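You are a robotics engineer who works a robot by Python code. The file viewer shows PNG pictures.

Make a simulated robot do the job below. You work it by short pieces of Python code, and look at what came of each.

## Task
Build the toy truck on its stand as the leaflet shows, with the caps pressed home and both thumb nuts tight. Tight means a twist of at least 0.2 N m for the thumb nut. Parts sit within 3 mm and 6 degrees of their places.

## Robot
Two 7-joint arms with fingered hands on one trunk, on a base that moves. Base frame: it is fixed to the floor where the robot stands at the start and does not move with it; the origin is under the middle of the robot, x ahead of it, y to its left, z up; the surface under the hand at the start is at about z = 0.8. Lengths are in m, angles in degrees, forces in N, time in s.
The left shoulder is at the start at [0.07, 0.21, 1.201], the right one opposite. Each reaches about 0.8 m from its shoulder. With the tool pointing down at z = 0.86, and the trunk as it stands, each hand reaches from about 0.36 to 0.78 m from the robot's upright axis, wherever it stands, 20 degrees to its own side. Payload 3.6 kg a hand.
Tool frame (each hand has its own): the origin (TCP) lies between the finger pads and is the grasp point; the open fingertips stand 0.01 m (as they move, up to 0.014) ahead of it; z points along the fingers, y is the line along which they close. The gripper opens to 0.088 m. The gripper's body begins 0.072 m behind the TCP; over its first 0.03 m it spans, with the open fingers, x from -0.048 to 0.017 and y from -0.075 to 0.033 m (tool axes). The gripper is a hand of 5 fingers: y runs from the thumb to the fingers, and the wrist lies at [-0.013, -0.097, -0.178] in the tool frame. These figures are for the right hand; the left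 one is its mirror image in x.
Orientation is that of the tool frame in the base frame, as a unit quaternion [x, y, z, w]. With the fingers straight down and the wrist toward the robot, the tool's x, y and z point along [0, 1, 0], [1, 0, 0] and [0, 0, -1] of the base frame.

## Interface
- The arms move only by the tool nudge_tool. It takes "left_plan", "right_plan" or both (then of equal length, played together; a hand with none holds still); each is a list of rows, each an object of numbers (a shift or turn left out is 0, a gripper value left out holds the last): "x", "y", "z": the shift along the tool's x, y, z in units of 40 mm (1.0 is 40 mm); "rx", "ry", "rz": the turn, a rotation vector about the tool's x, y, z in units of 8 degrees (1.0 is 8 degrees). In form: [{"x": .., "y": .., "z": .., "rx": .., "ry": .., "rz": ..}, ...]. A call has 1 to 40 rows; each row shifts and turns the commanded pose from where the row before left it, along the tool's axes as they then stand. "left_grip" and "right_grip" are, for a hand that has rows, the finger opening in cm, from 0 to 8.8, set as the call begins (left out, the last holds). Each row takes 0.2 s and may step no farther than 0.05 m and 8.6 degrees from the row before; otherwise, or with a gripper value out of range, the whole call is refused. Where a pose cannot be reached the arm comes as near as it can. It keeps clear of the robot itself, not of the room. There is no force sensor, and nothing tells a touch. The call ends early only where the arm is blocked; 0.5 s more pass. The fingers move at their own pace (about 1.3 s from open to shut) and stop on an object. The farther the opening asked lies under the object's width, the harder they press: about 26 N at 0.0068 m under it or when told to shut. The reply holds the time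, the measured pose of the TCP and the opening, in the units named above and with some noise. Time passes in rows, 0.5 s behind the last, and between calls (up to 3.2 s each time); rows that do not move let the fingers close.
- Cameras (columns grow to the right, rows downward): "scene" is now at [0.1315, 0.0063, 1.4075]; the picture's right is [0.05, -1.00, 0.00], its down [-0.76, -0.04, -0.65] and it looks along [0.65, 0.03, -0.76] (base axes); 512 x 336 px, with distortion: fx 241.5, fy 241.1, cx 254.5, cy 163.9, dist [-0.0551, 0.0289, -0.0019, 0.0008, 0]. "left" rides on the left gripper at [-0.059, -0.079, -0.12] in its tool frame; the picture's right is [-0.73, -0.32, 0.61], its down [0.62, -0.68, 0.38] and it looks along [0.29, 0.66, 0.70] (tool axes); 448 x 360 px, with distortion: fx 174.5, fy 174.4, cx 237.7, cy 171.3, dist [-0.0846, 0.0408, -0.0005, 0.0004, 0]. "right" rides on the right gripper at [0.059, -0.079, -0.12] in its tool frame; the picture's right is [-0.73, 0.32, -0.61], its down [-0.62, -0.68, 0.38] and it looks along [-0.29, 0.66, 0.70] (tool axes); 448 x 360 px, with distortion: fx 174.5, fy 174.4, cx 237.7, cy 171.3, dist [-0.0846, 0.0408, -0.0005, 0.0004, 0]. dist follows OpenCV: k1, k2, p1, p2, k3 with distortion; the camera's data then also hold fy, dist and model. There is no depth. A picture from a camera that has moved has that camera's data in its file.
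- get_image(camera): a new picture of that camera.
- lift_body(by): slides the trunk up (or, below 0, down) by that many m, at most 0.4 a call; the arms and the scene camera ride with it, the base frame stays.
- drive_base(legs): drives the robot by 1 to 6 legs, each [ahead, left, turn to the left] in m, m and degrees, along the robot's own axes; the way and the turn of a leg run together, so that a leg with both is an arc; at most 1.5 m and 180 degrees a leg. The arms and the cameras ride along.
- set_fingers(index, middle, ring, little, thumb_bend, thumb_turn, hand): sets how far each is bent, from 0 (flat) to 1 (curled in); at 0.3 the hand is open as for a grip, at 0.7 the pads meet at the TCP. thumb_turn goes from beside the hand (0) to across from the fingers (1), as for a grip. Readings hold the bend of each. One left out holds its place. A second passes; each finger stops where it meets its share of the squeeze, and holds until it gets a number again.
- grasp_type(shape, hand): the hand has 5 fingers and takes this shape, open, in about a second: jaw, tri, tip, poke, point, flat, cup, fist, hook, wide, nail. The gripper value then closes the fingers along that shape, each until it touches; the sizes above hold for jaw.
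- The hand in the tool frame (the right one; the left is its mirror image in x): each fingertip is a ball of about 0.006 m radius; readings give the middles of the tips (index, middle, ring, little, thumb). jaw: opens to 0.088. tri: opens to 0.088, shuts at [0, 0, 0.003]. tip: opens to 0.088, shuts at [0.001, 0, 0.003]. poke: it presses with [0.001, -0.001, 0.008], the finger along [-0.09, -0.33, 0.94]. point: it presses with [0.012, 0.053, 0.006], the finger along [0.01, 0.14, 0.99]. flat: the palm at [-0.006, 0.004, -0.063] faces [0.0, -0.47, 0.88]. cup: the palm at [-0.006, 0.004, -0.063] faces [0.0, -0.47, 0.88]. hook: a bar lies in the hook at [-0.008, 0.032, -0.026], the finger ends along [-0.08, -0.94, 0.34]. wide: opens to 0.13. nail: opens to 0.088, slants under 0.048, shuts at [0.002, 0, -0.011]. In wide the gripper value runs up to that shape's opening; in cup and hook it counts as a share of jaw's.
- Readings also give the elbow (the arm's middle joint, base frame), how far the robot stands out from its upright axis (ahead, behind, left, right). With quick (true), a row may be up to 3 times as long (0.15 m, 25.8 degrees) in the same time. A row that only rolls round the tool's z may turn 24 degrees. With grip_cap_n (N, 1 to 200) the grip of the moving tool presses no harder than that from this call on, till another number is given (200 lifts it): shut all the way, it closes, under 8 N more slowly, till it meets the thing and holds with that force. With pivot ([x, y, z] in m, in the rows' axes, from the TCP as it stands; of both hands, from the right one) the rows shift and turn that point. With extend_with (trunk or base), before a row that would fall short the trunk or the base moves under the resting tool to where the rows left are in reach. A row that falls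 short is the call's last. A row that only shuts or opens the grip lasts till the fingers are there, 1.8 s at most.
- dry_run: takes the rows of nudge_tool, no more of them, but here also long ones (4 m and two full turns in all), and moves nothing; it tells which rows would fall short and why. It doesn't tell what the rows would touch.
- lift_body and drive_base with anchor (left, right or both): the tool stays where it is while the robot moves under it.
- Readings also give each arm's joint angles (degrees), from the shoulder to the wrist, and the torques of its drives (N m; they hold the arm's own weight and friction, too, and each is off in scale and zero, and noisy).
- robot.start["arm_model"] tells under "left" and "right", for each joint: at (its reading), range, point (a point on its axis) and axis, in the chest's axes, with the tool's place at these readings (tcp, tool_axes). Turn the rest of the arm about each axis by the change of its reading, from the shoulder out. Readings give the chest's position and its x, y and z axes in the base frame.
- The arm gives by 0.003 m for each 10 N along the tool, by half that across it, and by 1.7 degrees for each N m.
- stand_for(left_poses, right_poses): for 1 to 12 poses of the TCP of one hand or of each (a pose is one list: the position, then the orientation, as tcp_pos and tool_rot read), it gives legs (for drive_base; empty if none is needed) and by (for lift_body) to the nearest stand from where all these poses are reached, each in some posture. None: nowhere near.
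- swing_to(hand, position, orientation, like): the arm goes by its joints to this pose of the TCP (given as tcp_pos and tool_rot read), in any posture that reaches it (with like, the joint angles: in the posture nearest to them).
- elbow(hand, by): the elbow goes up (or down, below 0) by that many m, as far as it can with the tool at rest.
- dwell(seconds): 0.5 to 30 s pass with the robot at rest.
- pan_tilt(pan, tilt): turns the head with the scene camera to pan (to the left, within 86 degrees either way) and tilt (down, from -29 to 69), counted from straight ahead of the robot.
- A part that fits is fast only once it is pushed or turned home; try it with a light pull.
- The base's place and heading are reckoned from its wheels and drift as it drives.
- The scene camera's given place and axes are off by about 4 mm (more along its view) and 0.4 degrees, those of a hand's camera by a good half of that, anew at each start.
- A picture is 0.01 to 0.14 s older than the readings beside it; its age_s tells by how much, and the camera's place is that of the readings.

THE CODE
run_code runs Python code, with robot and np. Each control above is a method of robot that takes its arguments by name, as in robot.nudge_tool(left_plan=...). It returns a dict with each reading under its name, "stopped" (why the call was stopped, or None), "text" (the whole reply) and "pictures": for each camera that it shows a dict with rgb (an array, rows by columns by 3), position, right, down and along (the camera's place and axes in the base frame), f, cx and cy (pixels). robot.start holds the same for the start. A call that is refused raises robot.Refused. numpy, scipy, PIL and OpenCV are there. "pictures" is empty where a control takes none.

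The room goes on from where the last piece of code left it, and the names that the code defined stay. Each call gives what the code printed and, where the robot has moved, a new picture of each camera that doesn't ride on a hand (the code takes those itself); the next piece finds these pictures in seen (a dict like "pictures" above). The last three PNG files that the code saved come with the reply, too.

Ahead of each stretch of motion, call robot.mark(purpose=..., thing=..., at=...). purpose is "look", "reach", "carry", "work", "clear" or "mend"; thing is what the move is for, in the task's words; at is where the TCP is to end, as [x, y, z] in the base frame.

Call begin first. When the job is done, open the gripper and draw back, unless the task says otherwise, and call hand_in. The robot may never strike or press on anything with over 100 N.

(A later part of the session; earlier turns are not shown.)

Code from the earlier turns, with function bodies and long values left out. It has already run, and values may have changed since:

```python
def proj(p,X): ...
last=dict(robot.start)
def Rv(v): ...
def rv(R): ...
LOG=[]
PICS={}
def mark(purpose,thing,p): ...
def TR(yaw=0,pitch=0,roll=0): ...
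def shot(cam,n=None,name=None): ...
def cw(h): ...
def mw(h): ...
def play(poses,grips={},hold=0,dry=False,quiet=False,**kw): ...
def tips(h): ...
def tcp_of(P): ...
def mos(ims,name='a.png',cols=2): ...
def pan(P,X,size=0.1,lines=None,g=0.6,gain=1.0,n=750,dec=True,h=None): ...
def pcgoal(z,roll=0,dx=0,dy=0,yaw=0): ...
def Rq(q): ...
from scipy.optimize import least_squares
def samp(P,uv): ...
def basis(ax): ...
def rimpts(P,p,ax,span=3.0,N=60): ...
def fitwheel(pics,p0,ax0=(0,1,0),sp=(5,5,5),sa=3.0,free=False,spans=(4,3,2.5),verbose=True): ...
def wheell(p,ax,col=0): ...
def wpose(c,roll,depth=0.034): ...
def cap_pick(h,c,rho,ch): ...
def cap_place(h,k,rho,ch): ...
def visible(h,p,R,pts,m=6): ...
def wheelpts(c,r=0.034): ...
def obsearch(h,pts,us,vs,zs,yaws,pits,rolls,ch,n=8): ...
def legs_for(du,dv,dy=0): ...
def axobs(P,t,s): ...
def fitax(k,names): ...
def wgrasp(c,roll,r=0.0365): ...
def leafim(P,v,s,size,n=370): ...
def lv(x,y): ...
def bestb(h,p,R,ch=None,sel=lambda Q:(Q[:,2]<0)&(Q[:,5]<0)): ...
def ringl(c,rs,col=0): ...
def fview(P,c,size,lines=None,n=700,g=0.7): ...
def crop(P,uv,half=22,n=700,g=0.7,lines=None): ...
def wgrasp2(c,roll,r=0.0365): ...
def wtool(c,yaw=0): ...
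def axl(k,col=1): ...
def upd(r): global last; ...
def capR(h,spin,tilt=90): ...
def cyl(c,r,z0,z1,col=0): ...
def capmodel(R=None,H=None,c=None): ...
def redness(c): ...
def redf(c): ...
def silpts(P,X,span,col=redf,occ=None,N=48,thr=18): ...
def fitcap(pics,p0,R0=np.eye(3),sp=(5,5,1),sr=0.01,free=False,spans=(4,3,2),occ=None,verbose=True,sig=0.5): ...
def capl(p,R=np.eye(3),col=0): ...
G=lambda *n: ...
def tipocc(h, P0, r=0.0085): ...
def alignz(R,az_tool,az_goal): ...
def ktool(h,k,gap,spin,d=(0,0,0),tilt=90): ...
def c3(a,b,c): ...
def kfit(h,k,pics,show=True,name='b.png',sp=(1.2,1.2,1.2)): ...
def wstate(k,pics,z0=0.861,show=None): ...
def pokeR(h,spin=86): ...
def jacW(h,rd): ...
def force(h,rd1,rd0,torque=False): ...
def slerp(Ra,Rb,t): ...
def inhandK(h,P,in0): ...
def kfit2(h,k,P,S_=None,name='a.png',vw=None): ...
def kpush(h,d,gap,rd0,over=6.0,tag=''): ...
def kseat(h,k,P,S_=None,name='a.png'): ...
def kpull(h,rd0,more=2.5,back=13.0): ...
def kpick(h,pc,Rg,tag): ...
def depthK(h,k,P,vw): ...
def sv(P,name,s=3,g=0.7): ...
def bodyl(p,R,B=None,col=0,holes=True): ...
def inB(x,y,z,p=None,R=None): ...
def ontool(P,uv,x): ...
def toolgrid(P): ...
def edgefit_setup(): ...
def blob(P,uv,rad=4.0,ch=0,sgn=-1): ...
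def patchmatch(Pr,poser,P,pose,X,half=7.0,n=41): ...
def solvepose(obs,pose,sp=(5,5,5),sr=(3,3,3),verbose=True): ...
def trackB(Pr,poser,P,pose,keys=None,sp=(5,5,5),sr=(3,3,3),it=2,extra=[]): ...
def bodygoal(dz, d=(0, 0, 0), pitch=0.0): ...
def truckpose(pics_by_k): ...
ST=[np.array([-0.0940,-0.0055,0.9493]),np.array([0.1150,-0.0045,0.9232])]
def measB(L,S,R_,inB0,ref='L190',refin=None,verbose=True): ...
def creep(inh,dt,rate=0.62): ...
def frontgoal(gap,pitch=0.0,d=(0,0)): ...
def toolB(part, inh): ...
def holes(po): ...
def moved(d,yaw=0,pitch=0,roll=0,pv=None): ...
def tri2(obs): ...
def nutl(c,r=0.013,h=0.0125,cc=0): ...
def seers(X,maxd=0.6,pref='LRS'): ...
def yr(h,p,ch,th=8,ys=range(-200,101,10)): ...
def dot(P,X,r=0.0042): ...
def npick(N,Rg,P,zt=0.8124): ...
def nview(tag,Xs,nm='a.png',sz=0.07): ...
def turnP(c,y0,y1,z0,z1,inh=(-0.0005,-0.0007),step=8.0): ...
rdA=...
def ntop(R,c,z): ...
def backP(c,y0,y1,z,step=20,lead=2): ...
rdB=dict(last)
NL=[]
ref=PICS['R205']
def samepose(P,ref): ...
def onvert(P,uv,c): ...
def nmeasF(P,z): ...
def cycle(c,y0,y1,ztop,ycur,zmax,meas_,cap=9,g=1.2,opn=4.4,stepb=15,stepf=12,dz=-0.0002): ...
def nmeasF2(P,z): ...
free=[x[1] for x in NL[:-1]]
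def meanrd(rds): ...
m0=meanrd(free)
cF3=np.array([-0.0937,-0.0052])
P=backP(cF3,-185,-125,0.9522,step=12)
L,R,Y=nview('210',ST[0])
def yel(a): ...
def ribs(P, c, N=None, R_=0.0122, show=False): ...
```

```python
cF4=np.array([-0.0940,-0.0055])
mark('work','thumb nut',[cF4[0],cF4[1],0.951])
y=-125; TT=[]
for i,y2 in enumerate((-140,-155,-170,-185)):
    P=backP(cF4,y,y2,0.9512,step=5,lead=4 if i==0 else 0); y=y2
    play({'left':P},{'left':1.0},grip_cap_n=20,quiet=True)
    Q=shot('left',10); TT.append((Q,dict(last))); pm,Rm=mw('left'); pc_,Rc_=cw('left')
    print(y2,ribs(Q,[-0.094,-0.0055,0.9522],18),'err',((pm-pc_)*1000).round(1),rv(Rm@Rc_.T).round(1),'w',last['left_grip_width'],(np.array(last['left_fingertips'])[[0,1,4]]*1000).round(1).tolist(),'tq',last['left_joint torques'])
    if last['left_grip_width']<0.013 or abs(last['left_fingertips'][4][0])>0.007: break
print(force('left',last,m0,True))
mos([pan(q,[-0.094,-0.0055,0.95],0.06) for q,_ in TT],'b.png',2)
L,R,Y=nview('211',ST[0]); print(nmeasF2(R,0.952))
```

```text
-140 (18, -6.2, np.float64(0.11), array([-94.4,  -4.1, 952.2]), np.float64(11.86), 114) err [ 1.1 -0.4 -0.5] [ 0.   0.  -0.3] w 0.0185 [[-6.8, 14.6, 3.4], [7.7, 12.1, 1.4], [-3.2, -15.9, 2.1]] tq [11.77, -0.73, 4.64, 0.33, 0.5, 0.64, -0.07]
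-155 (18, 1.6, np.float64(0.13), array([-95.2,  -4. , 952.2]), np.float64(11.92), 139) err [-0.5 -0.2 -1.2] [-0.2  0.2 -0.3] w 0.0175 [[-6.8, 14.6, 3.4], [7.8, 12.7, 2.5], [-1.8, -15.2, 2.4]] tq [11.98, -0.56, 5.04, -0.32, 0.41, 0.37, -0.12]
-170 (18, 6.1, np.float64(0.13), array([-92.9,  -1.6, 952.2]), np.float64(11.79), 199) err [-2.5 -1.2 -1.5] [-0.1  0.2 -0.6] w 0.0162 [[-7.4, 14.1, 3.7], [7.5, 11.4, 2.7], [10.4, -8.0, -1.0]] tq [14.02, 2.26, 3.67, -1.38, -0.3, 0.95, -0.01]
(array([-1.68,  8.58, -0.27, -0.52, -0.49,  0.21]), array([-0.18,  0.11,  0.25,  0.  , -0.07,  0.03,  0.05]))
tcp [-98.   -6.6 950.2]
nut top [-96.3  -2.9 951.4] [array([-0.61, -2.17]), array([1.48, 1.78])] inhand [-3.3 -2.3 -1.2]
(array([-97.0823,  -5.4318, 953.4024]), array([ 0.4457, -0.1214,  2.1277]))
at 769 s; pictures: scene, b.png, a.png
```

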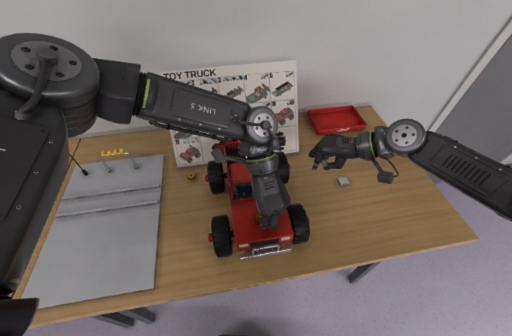

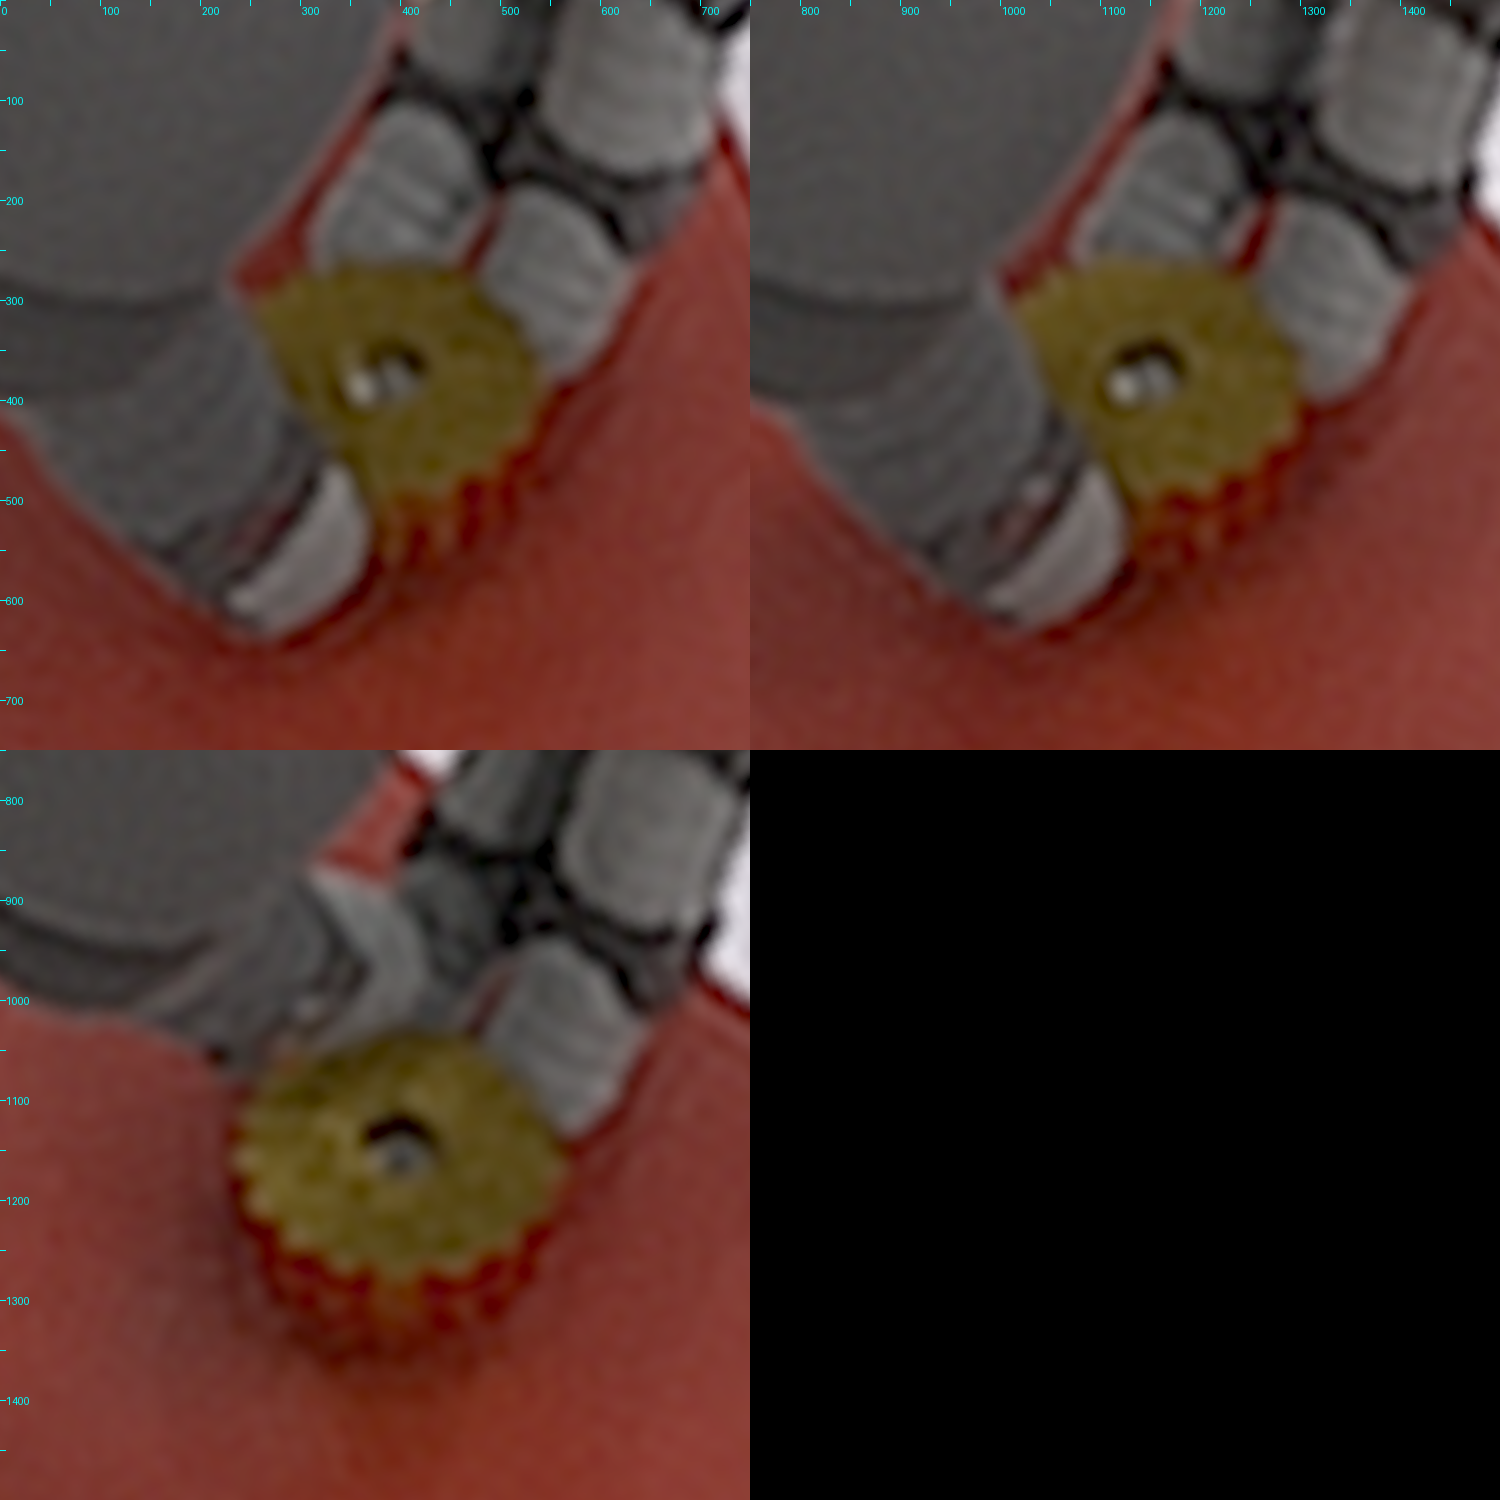

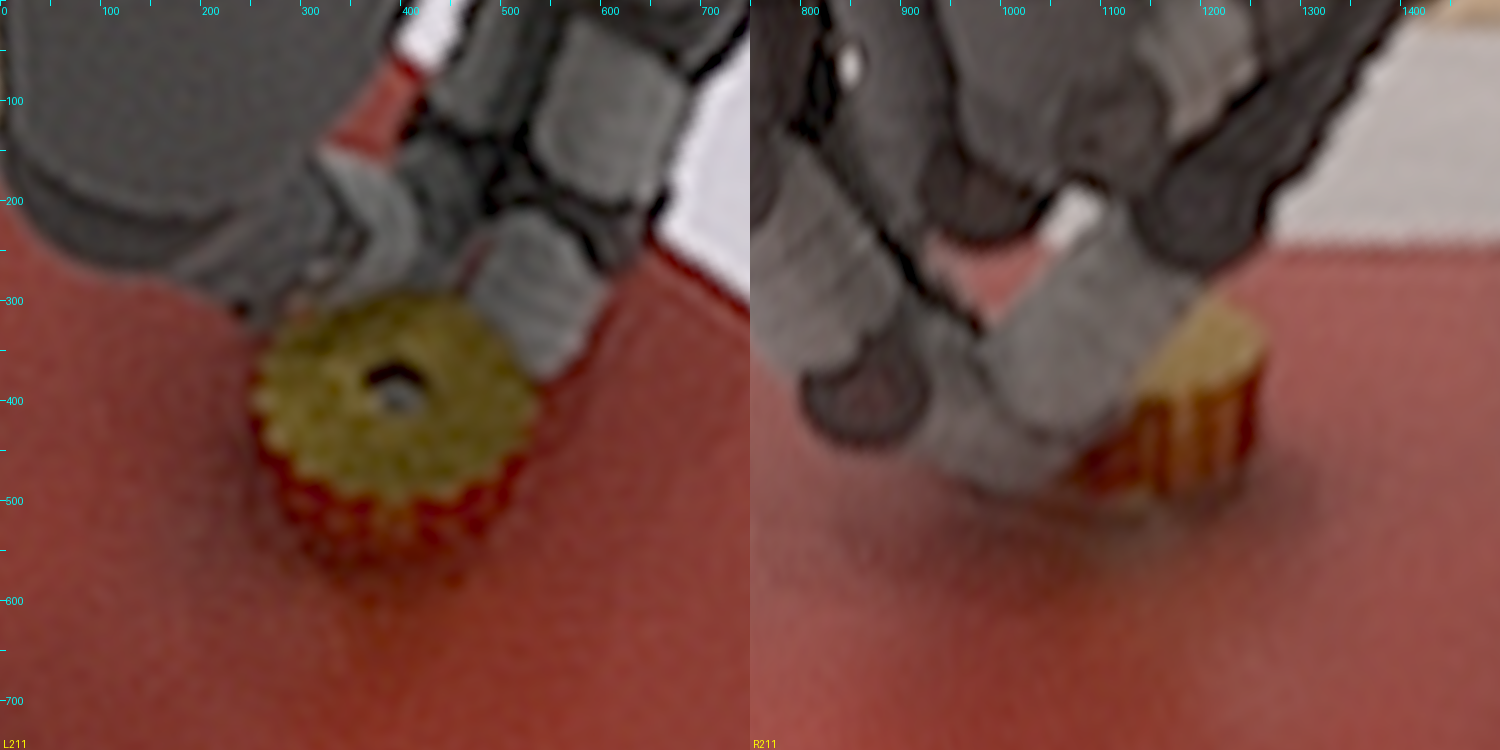

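```python
mark('mend','thumb nut',[cF4[0],cF4[1],0.952])
P=backP(cF4,-170,-125,0.9518,step=12,lead=3)
play({'left':P},{'left':4.0}); tips('left')
L,R,Y=nview('212',ST[0]); print(nmeasF2(R,0.952)); print(ribs(L,[-0.094,-0.0055,0.9522],18),ribs(L,[-0.094,-0.0055,0.9514],18))
S=shot('scene',5,name='S212')
mos([pan(samepose(PICS['R210'],ref),[-0.06,-0.03,0.92],0.2),pan(samepose(R,ref),[-0.06,-0.03,0.92],0.2),pan(PICS['L210'],[-0.094,-0.0055,0.95],0.035),pan(L,[-0.094,-0.0055,0.95],0.035)],'b.png',2)
```

```text
left tcp [-0.0948 -0.0063  0.9496] err mm [-0.8 -0.8 -2.2] deg [-0.2 -0.1 -0.6] w 0.0407 q [111.9, 21.3, -131.6, 110.2, -33.9, 28.2, 109.7]
tri 0.0407 bend [0.51, 0.52, 0.95, 0.96, 0.51, 1.0] tips [[-6.8, 26.1, 2.4], [6.9, 26.0, 2.7], [20.8, -6.4, -47.1], [29.9, -7.0, -51.7], [-0.9, -26.5, 2.3]]
tcp [-94.8  -6.7 949.6]
nut top [-94.5  -3.2 951.8] [array([-0.2 ,  0.41]), array([-0.4 , -0.22])] inhand [-1.8 -2.9 -2.1]
(array([-94.1461,  -5.4948, 952.2792]), array([-0.3483,  0.0932,  0.264 ]))
(18, 5.9, np.float64(0.07), array([-94.5,  -3.1, 952.2]), np.float64(11.7), 240) (18, 5.9, np.float64(0.07), array([-94.4,  -3.8, 951.4]), np.float64(11.78), 240)
at 773 s; pictures: scene, a.png, b.png
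```

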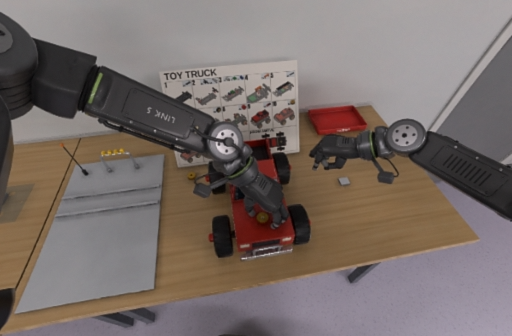

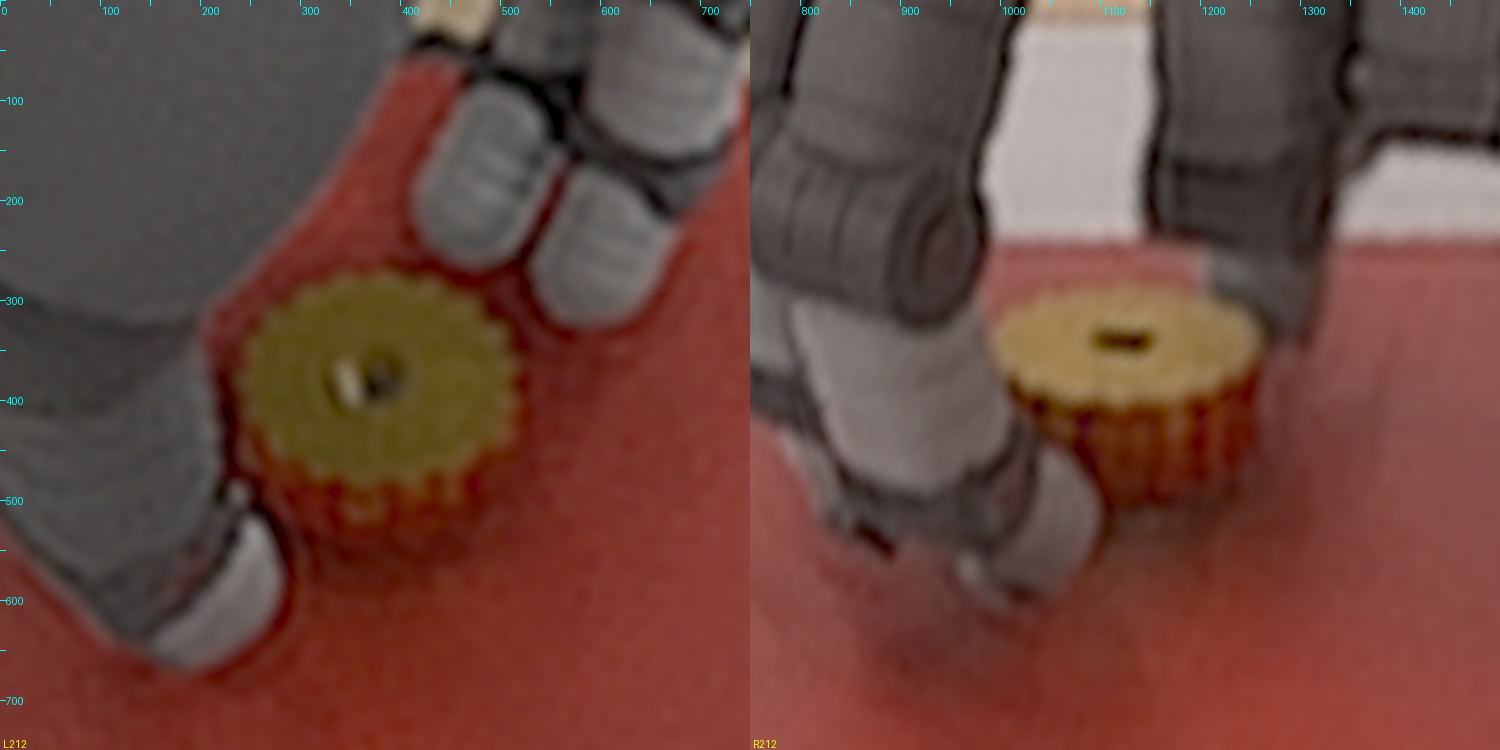

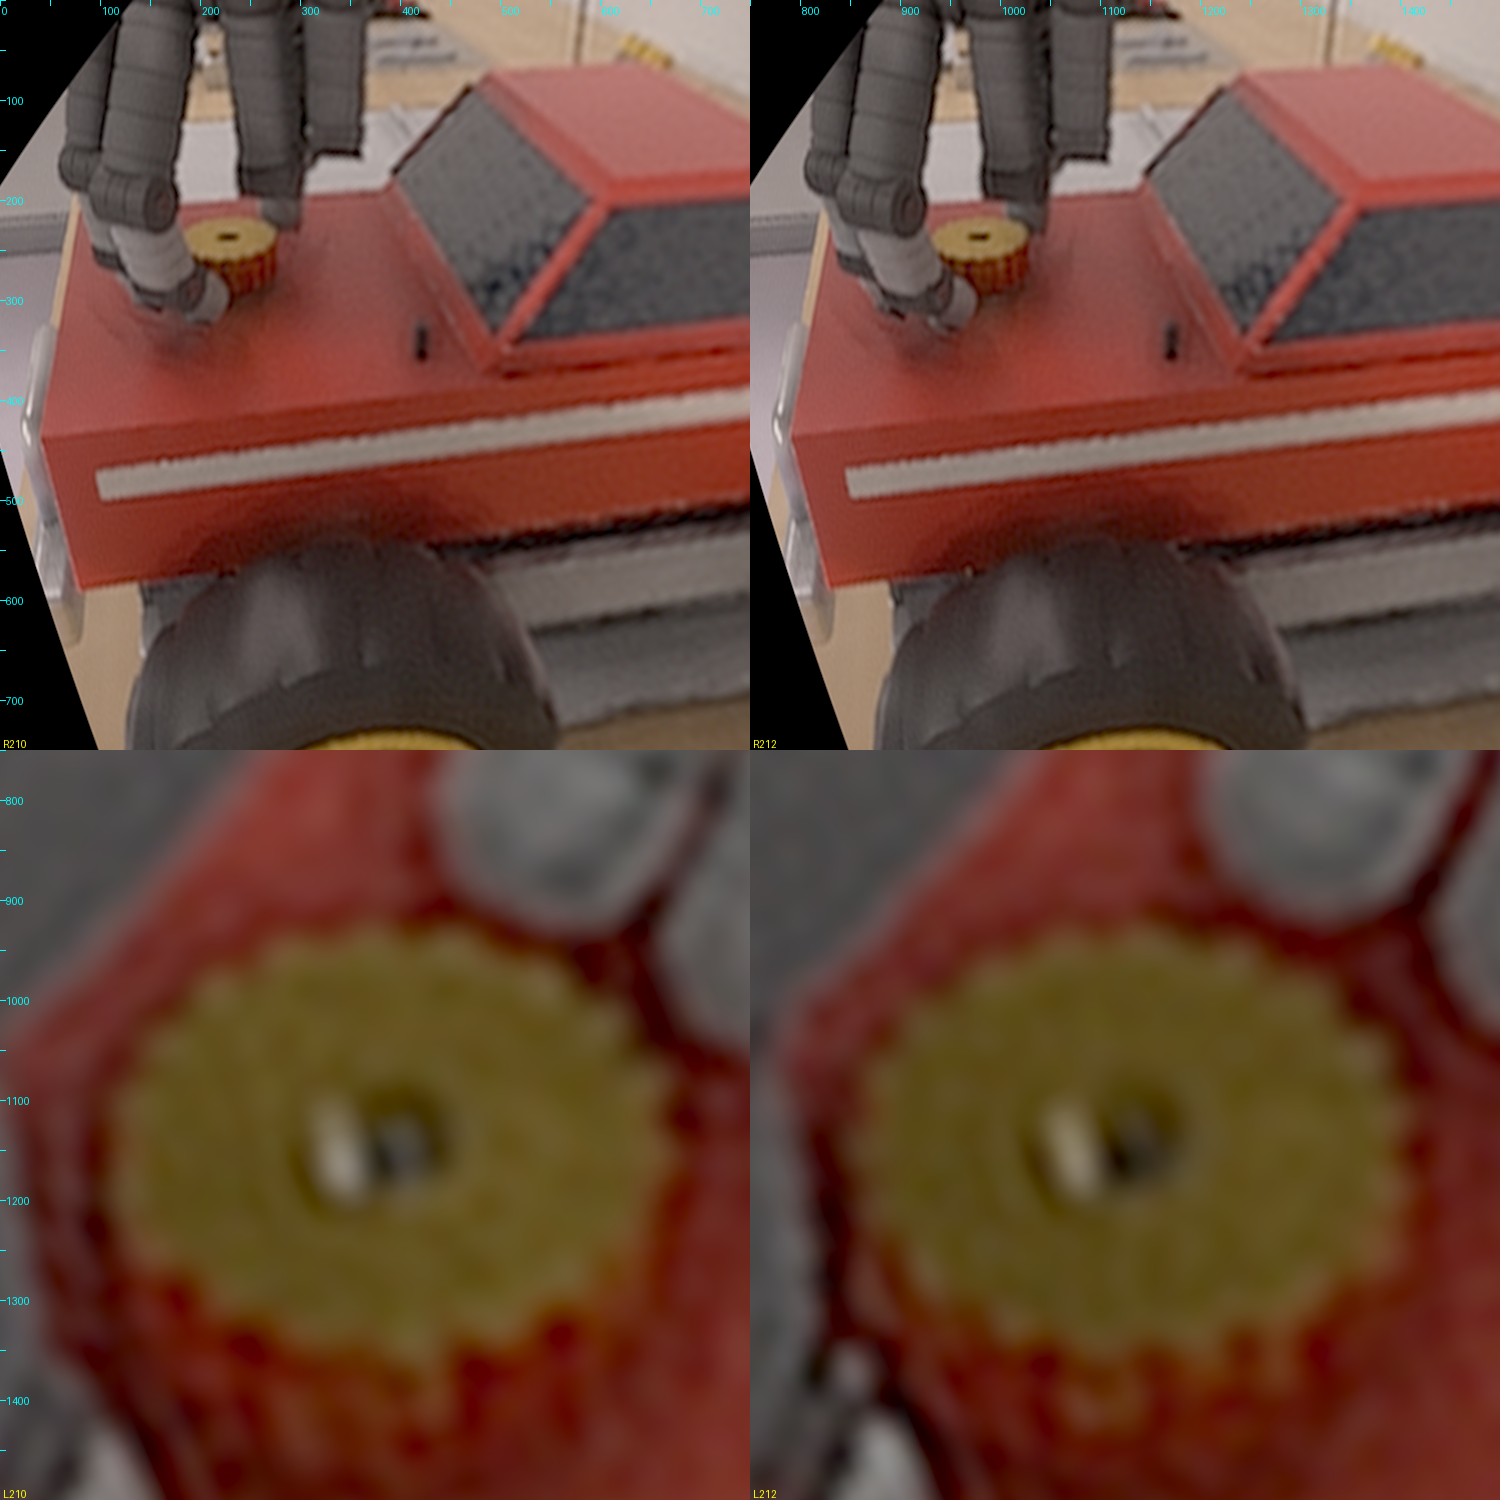

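```python
def nutin(P,z=0.9518,c=(-0.094,-0.0055)):
    rb=ribs(P,[c[0],c[1],z],18); pt,Rt=tcp_of(P); return (Rt.T@(rb[3]/1000-pt)*1000).round(1),rb[1],rb[2]
for k,P in [('208',PICS['L208']),('209',PICS['L209']),('210',PICS['L210'])]+[('t%d'%i,q) for i,(q,_) in enumerate(TT)]+[('212',PICS['L212'])]:
    rd=P['read']; print(k,nutin(P),rd['left_bend'],(np.array(rd['left_fingertips'])[[0,1,4]]*1000).round(1).tolist())
# sensor noise from the resting right arm
Tq=np.array([x['right_joint torques'] for x in LOG[-25:] if 'right_joint torques' in x]); print(Tq.std(0).round(3),np.diff(Tq,axis=0).std(0).round(3)/1.41)
def toolview(P,sz=0.06,n=490):
    pt,Rt=tcp_of(P); return pan(P,pt,sz,n=n)
mos([toolview(P) for P in [PICS['L206'],PICS['L207'],PICS['L208'],PICS['L209'],TT[0][0],TT[1][0]]]+[pan(PICS[k],[-0.094,-0.0055,0.952],0.016,n=490) for k in ('L207','L208','L209')],'a.png',3)
```

```text
208 (array([-0.3,  0.1, -2.4]), 9.7, np.float64(0.1)) [0.61, 0.62, 1.0, 1.0, 0.6, 1.0] [[-7.7, 15.0, 2.9], [8.6, 15.3, 2.9], [-1.0, -16.3, 1.9]]
209 (array([-2. , -0.5, -1.9]), -5.7, np.float64(0.08)) [0.62, 0.63, 1.0, 1.0, 0.6, 1.0] [[-7.7, 15.9, 3.0], [6.8, 14.2, 3.1], [2.0, -16.5, 1.6]]
210 (array([-1.3, -0.4, -1.3]), -5.1, np.float64(0.08)) [0.53, 0.52, 0.95, 0.96, 0.51, 1.0] [[-6.9, 25.2, 3.2], [7.5, 25.6, 3.3], [1.0, -26.9, 2.2]]
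t0 (array([-2.1, -0.6, -1.3]), -6.2, np.float64(0.11)) [0.62, 0.64, 1.0, 1.0, 0.61, 1.0] [[-6.8, 14.6, 3.4], [7.7, 12.1, 1.4], [-3.2, -15.9, 2.1]]
t1 (array([-1.6, -0.3, -2.1]), 1.5, np.float64(0.13)) [0.62, 0.64, 1.0, 1.0, 0.6, 1.0] [[-6.8, 14.6, 3.4], [7.8, 12.7, 2.5], [-1.8, -15.2, 2.4]]
t2 (array([-4. , -5.6, -1.6]), 6.1, np.float64(0.13)) [0.63, 0.67, 1.0, 1.0, 0.63, 1.0] [[-7.4, 14.1, 3.7], [7.5, 11.4, 2.7], [10.4, -8.0, -1.0]]
212 (array([-1.6, -2.9, -2.2]), 5.9, np.float64(0.07)) [0.51, 0.52, 0.95, 0.96, 0.51, 1.0] [[-6.8, 26.1, 2.4], [6.9, 26.0, 2.7], [-0.9, -26.5, 2.3]]
[0.295 0.323 0.137 0.175 0.039 0.023 0.033] [0.2979 0.273  0.1433 0.1716 0.0362 0.0227 0.034 ]
at 773 s; pictures: a.png
```

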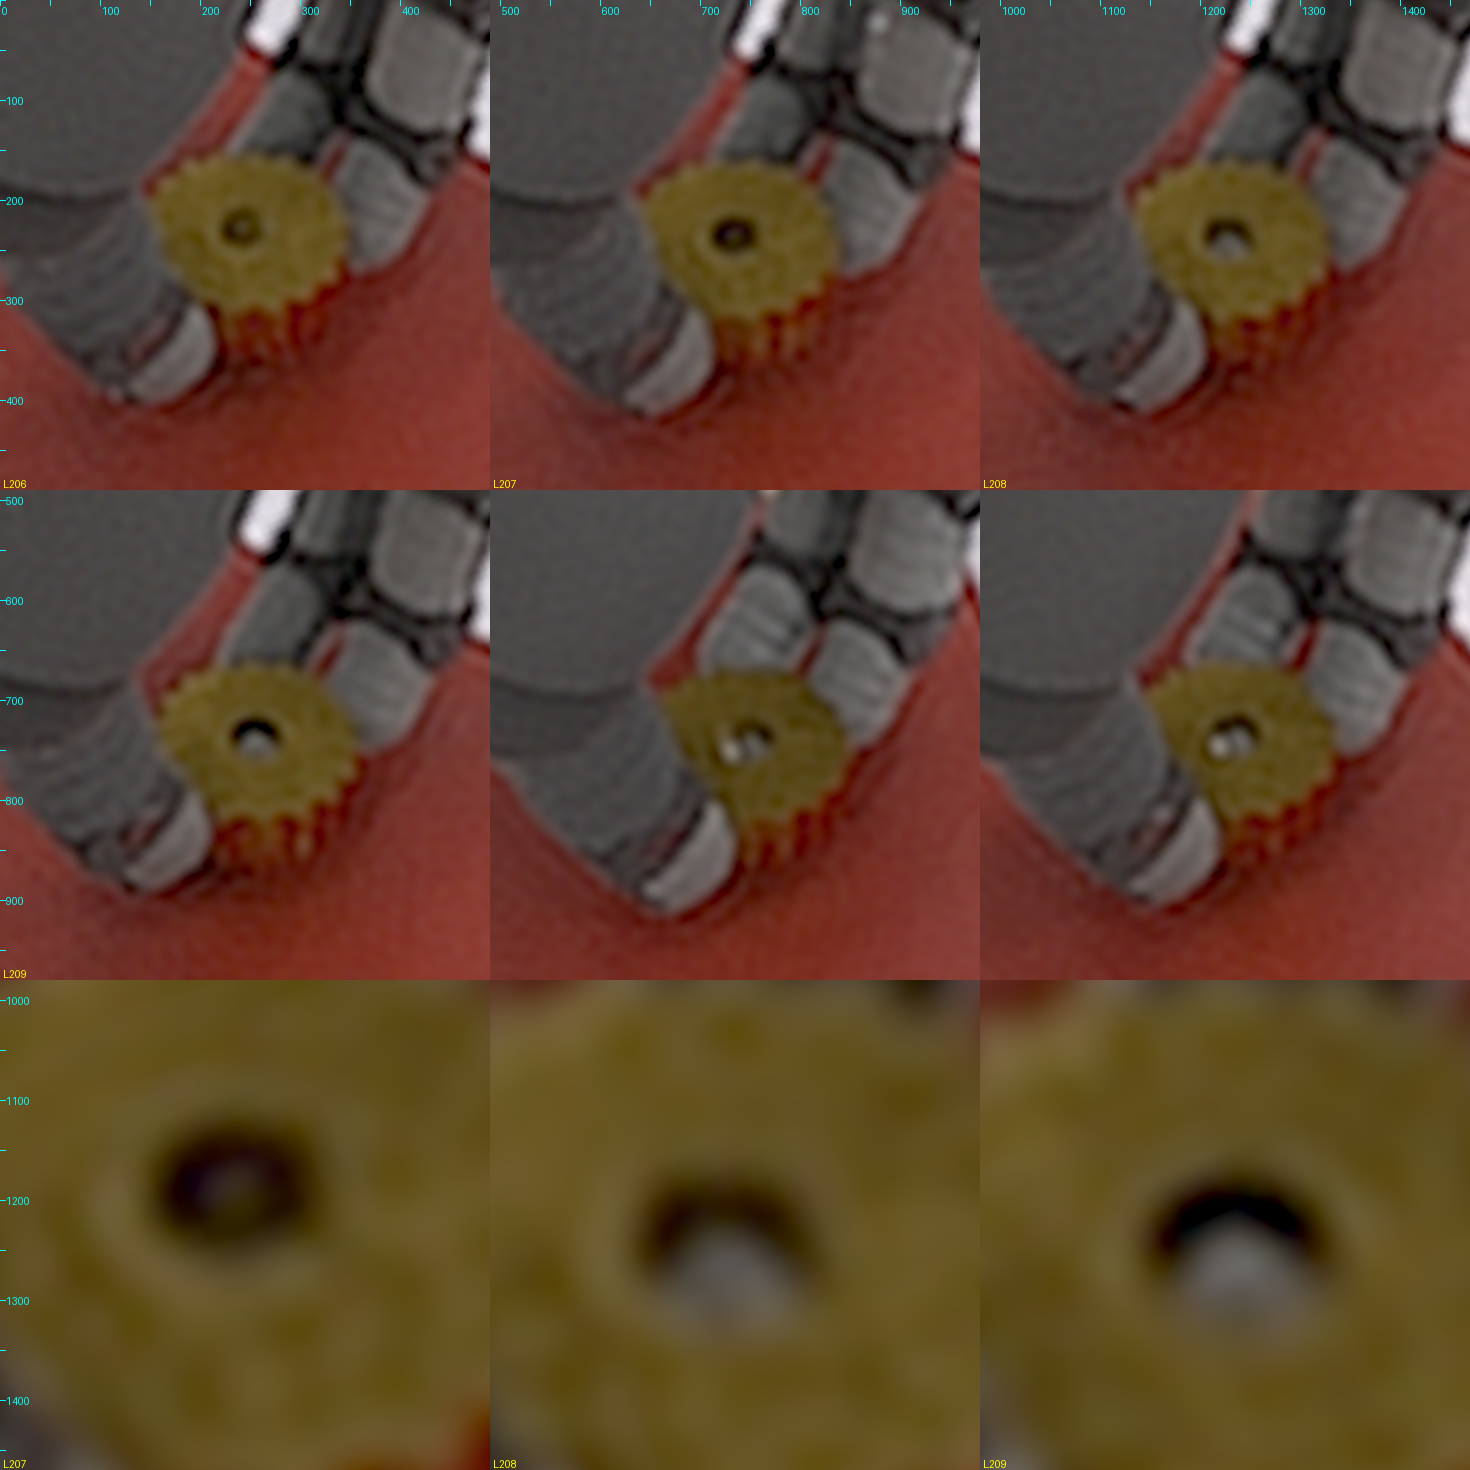

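```python
def twist(rd,m0,sig=(0.45,0.4,0.45,0.3,0.1,0.06,0.04),pm=(0.05,0.1)):
    J=jacW('left',rd); dt=np.array(rd['left_joint torques'])-np.array(m0['left_joint torques']); s=np.array(sig)
    Rt=TR(0) if False else None
    A=np.r_[J/s[:,None],np.diag([1/10,1/10,1/10,1/pm[0],1/pm[1],1/2.])]; b=np.r_[dt/s,np.zeros(6)]
    x=np.linalg.lstsq(A,b,rcond=None)[0]; C=np.linalg.inv(A.T@A)
    return x.round(2),np.sqrt(np.diag(C))[[1,5]].round(2),((dt-J@x)/s).round(1)
for x in NL: print(*twist(x[1],m0))
print(*twist(rdB,m0)); print(*twist(rdA,m0))
```

```text
[-0.64  0.35 -2.16  0.   -0.    0.03] [0.42 0.05] [ 0.2 -0.4 -0.4 -0.2  0.1  0.   0. ]
[ 0.07 -2.05  0.12  0.   -0.01 -0.01] [0.41 0.05] [-0.7  0.1  1.1 -0.1 -0.3  0.1  0.1]
[-0.16  1.27  0.15 -0.01 -0.01  0.  ] [0.42 0.05] [ 0.9  0.5 -0.7  0.9  0.1 -0.3 -0.1]
[ 1.93 -0.07  0.28 -0.    0.01 -0.01] [0.41 0.05] [-0.3  0.1  0.2 -0.2  0.   0.1 -0. ]
[-0.74 -0.33  1.1   0.    0.01  0.02] [0.42 0.05] [-0.1 -0.2 -0.1 -0.4  0.1  0.1 -0. ]
[-0.41  0.83  0.53 -0.    0.01 -0.03] [0.41 0.05] [-0.  -0.  -0.2 -0.2  0.1  0.  -0. ]
[-1.25  3.29 -0.05 -0.01 -0.01  0.08] [0.41 0.05] [ 0.7  1.2 -0.3  1.2  0.1 -0.3 -0.1]
[-0.88 -0.91  1.3  -0.01  0.04 -0.  ] [0.41 0.05] [-0.6  0.6 -0.  -0.3  0.3  0.  -0.2]
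[-0.66  2.37 -4.97  0.01 -0.   -0.01] [0.41 0.05] [-0.8 -0.1  1.  -0.4 -0.3  0.2  0.1]
at 773 s; pictures: none, as the robot has not moved
```

```python
mark('work','thumb nut',[-0.0943,-0.0035,0.951])
play({'left':[(np.array([-0.0943,-0.0040,0.9514]),TR(-128)),(np.array([-0.0944,-0.0032,0.9512]),TR(-131))]})
Q=shot('left',8); print(nutin(Q))
```

```text
left tcp [-0.0946 -0.0031  0.949 ] err mm [-0.2  0.1 -2.2] deg [-0.2  0.3 -0.3] w 0.0407 q [109.9, 21.6, -129.6, 108.1, -34.3, 33.5, 105.0]
(array([ 1.2, -0.5, -2.9]), 6.0, np.float64(0.08))
at 774 s; pictures: scene
```

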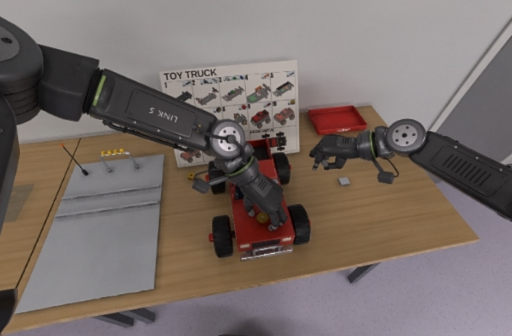

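```python
def steps(ca,cb,ya,yb,n,cap,z=0.9512,g=1.0,ztop=0.9518,c=(-0.094,-0.0055),lead=4):
    out=[]; ca=np.array(ca); cb=np.array(cb)
    for i in range(n):
        P=[(np.r_[ca+(cb-ca)*t,z],TR(ya+(yb-ya)*t)) for t in (i+np.arange(1,4)/3)/n]
        if i==0 and lead: P=[(np.r_[ca,z],TR(ya))]*lead+P
        play({'left':P},{'left':g},grip_cap_n=cap,quiet=True)
        Q=shot('left',8); out.append((Q,dict(last))); pm,Rm=mw('left'); pc_,Rc_=cw('left')
        print(round(ya+(yb-ya)*(i+1)/n),nutin(Q,ztop,c),'err',((pm-pc_)*1000).round(1),rv(Rm@Rc_.T).round(1),'w',last['left_grip_width'],(np.array(last['left_fingertips'])[[0,1,4]]*1000).round(1).tolist(),'tq',last['left_joint torques'])
        if last['left_grip_width']<0.013 or abs(last['left_fingertips'][4][0])>0.005: break
    return out
TU=steps((-0.0943,-0.0035),(-0.0937,-0.0046),-131,-185,4,14)
print(twist(last,m0))
mos([toolview(q) for q,_ in TU],'a.png',2)
```

```text
-144 (array([ 1.1, -0.3, -2.7]), 3.3, np.float64(0.08)) err [-0.   0.3 -2.6] [-0.  -0.1 -0.6] w 0.0178 [[-8.5, 13.0, 2.8], [7.4, 14.7, 2.7], [-2.8, -15.9, 2.4]] tq [13.37, -0.2, 6.24, -1.77, 0.4, -0.32, -0.14]
-158 (array([ 1. , -0.3, -2.8]), -0.9, np.float64(0.08)) err [-0.7  0.3 -2.1] [-0.1  0.2 -0.1] w 0.0174 [[-8.5, 13.0, 2.8], [7.4, 14.7, 2.7], [-2.8, -15.9, 2.4]] tq [15.19, 0.89, 6.07, -1.84, 0.33, -0.34, -0.29]
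-172 (array([-1.8, -1.8, -3.1]), 0.6, np.float64(0.09)) err [-1.1 -2.  -2. ] [ 0.1  0.1 -0.5] w 0.0166 [[-8.5, 13.0, 2.8], [6.9, 11.0, 2.0], [11.3, -11.1, -0.6]] tq [14.54, 1.96, 4.87, -2.27, -0.06, 0.77, -0.01]
(array([ 0.93,  4.7 ,  0.93,  0.  , -0.01, -0.02]), array([0.41, 0.05]), array([-0.7,  0.2,  1.2, -0. , -0.4,  0.1,  0.1]))
at 779 s; pictures: scene, a.png
```

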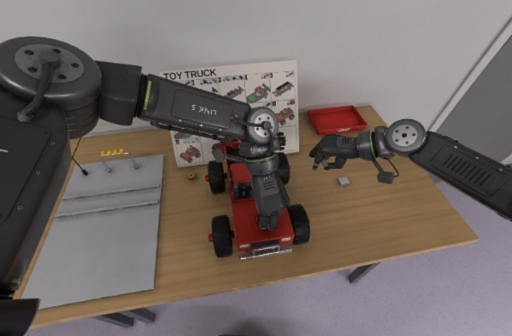

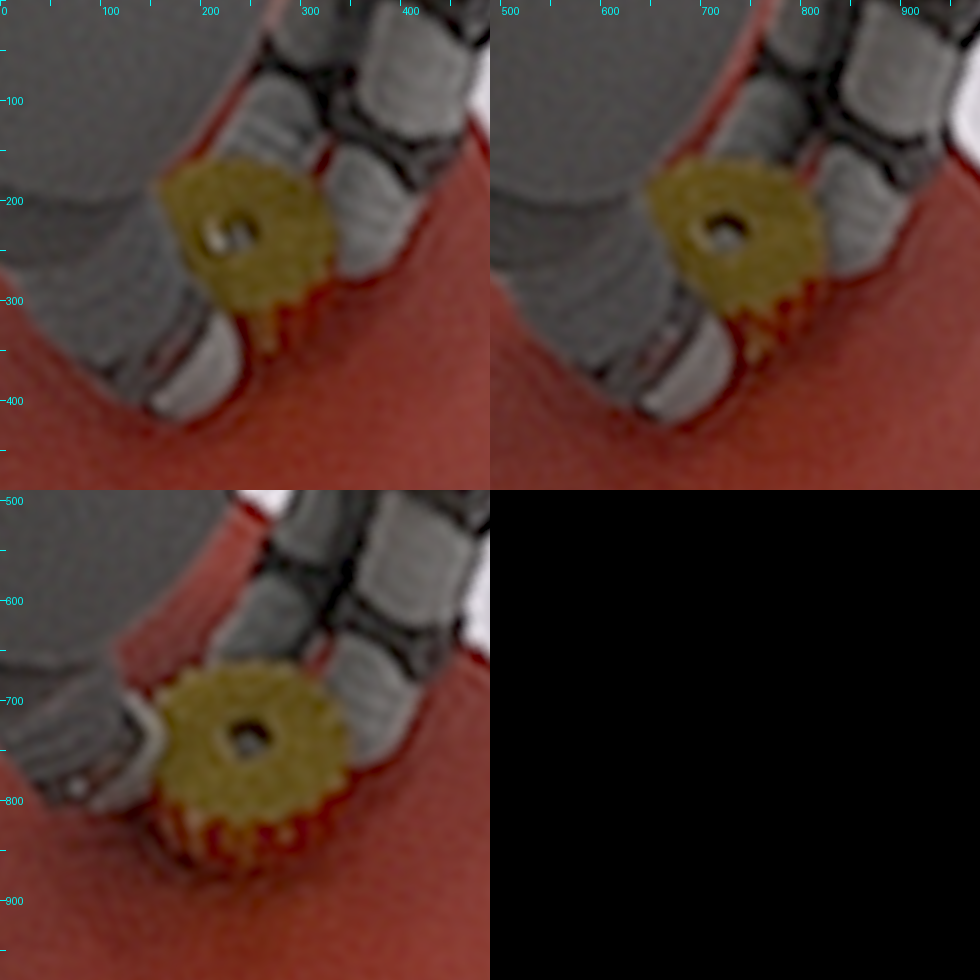

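```python
def fk(h,rd):
    M=robot.start['arm_model'][h]; q=np.array(rd[h+'_joint angles']); dq=q-np.array(M['at'])
    Rr=np.eye(3); t=np.zeros(3); A=[];Pn=[];Rs_=[]
    for i in range(7):
        a=Rr@np.array(M['axis'][i]); a=a/np.linalg.norm(a); p=Rr@np.array(M['point'][i])+t; A.append(a); Pn.append(p)
        Ri=Rv(a*dq[i]); Rr=Ri@Rr; t=Ri@(t-p)+p; Rs_.append(Rr.copy())
    return q,A,Pn,Rs_
def greg(h,rd,i):
    q,A,Pn,Rs_=fk(h,rd); g=np.array(rd['chest axes'])@np.array([0,0,1.]); w=np.cross(g,A[i])
    return np.concatenate([Rs_[j].T@w for j in range(i,7)])
LG=[x for x in LOG if 'left_joint torques' in x and 'chest axes' in x]
print(len(LG))
Qs=np.array([x['left_joint angles'] for x in LG]); Ts=np.array([x['left_joint torques'] for x in LG])
sg=np.zeros_like(Qs)
for k in range(1,len(LG)):
    d=Qs[k]-Qs[k-1]; sg[k]=np.where(np.abs(d)>1.0,np.sign(d),sg[k-1])
GM={}
for i in range(7):
    A=np.array([np.r_[greg('left',x,i),1,sg[k,i]] for k,x in enumerate(LG)])
    s=[0.4,0.4,0.3,0.3,0.08,0.08,0.04][i]
    r=least_squares(lambda c:np.r_[(A@c-Ts[:,i])/s,c*0.02],np.zeros(A.shape[1]),loss='cauchy'); GM[i]=r.x
    e=A@r.x-Ts[:,i]; print(i,'fric',r.x[-1].round(3),'off',r.x[-2].round(2),'mad',(1.48*np.median(np.abs(e))).round(3))
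def dtau(k): return Ts[k]-np.array([np.r_[greg('left',LG[k],i),1,sg[k,i]]@GM[i] for i in range(7)])
for k in range(len(LG)-32,len(LG)): print(LG[k]['t'],round(LG[k]['left_grip_width']*1000),Qs[k].round(),sg[k].astype(int),dtau(k).round(2))
```

```text
288
0 fric 0.038 off -0.07 mad 0.32
1 fric 0.055 off 0.18 mad 0.428
2 fric -0.019 off -0.57 mad 0.197
3 fric -0.007 off -0.33 mad 0.243
4 fric -0.001 off 0.01 mad 0.058
5 fric 0.011 off 0.13 mad 0.055
6 fric 0.008 off -0.07 mad 0.034
671.1 40 [  72.   52. -102.  107.   31.  -63.   90.] [-1 -1 -1  1 -1 -1  1] [ 0.36  0.58 -0.26  0.21 -0.02 -0.01  0.01]
672.8 40 [  68.   50. -102.  103.   27.  -61.   92.] [-1 -1 -1 -1 -1  1  1] [-0.27 -0.48 -0.12 -0.11 -0.02  0.05  0.05]
674.3 19 [  68.   50. -102.  103.   27.  -61.   92.] [-1 -1 -1 -1 -1  1  1] [ 0.07 -0.05  0.14  0.08 -0.02 -0.03 -0.01]
679.1 15 [ 117.    5. -124.  130.   60.  -73.  136.] [ 1 -1 -1  1  1 -1  1] [ 0.88  0.85 -0.08  0.38 -0.03  0.03  0.01]
680.2 15 [ 115.    5. -125.  129.   58.  -73.  136.] [-1 -1 -1  1 -1 -1  1] [ 0.15  0.26 -0.1  -0.21 -0.09 -0.05  0.06]
681.1 15 [ 114.    5. -125.  129.   57.  -73.  137.] [-1 -1 -1  1 -1 -1  1] [-0.62  0.73 -0.71 -0.14  0.06  0.17 -0.07]
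685.9 17 [ 103.   10. -122.   90.  -35.   70.   68.] [-1  1  1 -1 -1  1 -1] [-1.97  0.04 -0.9   0.02 -0.52 -0.01 -0.03]
690.2 44 [ 112.    5. -124.  129.   57.  -75.  136.] [ 1 -1 -1  1  1 -1  1] [-0.08  0.12  0.17 -0.01  0.05 -0.03 -0.02]
695.4 20 [ 105.    9. -124.   90.  -32.   68.   66.] [-1  1 -1 -1 -1  1 -1] [ 0.24 -0.04  1.42 -0.29  0.33 -0.33 -0.09]
699.9 44 [ 114.    4. -125.  129.   57.  -74.  137.] [ 1 -1 -1  1  1 -1  1] [ 0.12 -0.27 -0.02 -0.19 -0.04 -0.01  0.02]
704.7 19 [ 105.    7. -125.   88.  -33.   71.   63.] [-1  1 -1 -1 -1  1 -1] [-0.5  -0.44  0.05 -0.01 -0.1  -0.35 -0.04]
709.2 44 [ 115.    4. -126.  129.   58.  -73.  137.] [ 1 -1 -1  1  1 -1  1] [ 0.89 -0.02  0.38 -0.04 -0.1  -0.   -0.04]
714.2 19 [ 104.    9. -122.   88.  -35.   73.   64.] [-1  1  1 -1 -1  1 -1] [ 0.09 -0.28  1.84 -0.75  0.03 -0.68 -0.13]
718.8 44 [ 114.    5. -125.  129.   57.  -74.  137.] [ 1 -1 -1  1  1 -1  1] [-0.22  0.01  0.25 -0.17  0.01 -0.06  0.02]
723.6 20 [ 105.    7. -125.   89.  -33.   71.   63.] [-1  1 -1 -1 -1  1 -1] [ 0.63  0.31  0.15  0.19 -0.07 -0.1  -0.03]
728.1 44 [ 115.    4. -126.  129.   58.  -72.  137.] [ 1 -1 -1  1  1 -1  1] [-0.11 -0.17  0.35 -0.39  0.09 -0.02  0.01]
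733.0 18 [ 103.    8. -122.   88.  -36.   72.   64.] [-1  1  1 -1 -1  1 -1] [ 0.65  0.57  0.72 -1.21 -0.33 -0.4  -0.09]
737.4 44 [ 114.    4. -125.  129.   57.  -74.  137.] [ 1 -1 -1  1  1 -1  1] [-0.24 -0.1   0.23 -0.11  0.09 -0.03  0.02]
742.3 19 [ 104.    8. -124.   88.  -34.   72.   63.] [-1  1  1 -1 -1  1 -1] [ 0.32 -0.3   1.17 -0.32  0.23 -0.28 -0.05]
746.9 44 [ 114.    4. -126.  129.   57.  -73.  137.] [ 1 -1 -1  1  1 -1  1] [-0.14 -0.28  0.01 -0.16  0.09  0.07  0.03]
751.7 20 [ 103.    8. -122.   88.  -36.   73.   65.] [-1  1  1 -1 -1  1 -1] [ 0.21  0.07  0.53 -0.28  0.03 -0.08 -0.06]
756.2 44 [ 114.    4. -125.  129.   57.  -74.  136.] [ 1 -1 -1  1  1 -1  1] [ 0.24 -0.15  0.41  0.33  0.04 -0.07  0.02]
761.6 21 [ 104.    8. -124.   88.  -34.   72.   63.] [-1  1  1 -1 -1  1 -1] [-0.    0.77 -0.29  0.76  0.01  0.28  0.09]
764.8 40 [ 113.   21. -132.  110.  -32.   28.  109.] [ 1  1 -1  1  1 -1  1] [ 0.2   0.34 -0.15  0.61  0.03 -0.    0.02]
766.7 18 [ 108.   20. -127.  104.  -33.   41.   97.] [-1  1  1 -1  1  1 -1] [-1.85 -0.84 -0.33  2.    0.19  0.7  -0.01]
767.8 18 [ 105.   17. -124.   98.  -34.   54.   86.] [-1 -1  1 -1  1  1 -1] [-2.04 -0.74 -0.04  1.32  0.05  0.34 -0.06]
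768.9 16 [ 103.   13. -121.   93.  -36.   64.   76.] [-1 -1  1 -1 -1  1 -1] [-0.27  1.89 -1.4   0.28 -0.68  0.83  0.05]
772.7 41 [ 112.   21. -132.  110.  -34.   28.  110.] [ 1  1 -1  1  1 -1  1] [-0.66 -0.13 -0.18  0.73 -0.07 -0.11 -0.03]
773.6 41 [ 110.   22. -130.  108.  -34.   34.  105.] [-1  1  1 -1  1  1 -1] [-0.63 -0.02  0.55 -0.01 -0.06  0.06 -0.02]
776.2 18 [ 106.   20. -126.  102.  -35.   45.   95.] [-1 -1  1 -1  1  1 -1] [-0.34 -0.22  1.2  -0.19  0.07 -0.28 -0.08]
777.6 17 [ 104.   17. -123.   97.  -35.   56.   85.] [-1 -1  1 -1  1  1 -1] [ 1.12  0.7   0.95 -0.27 -0.04 -0.38 -0.23]
778.8 17 [ 102.   13. -121.   92.  -37.   66.   76.] [-1 -1  1 -1 -1  1 -1] [ 0.22  1.6  -0.23 -0.66 -0.44  0.65  0.05]
at 779 s; pictures: none, as the robot has not moved
```

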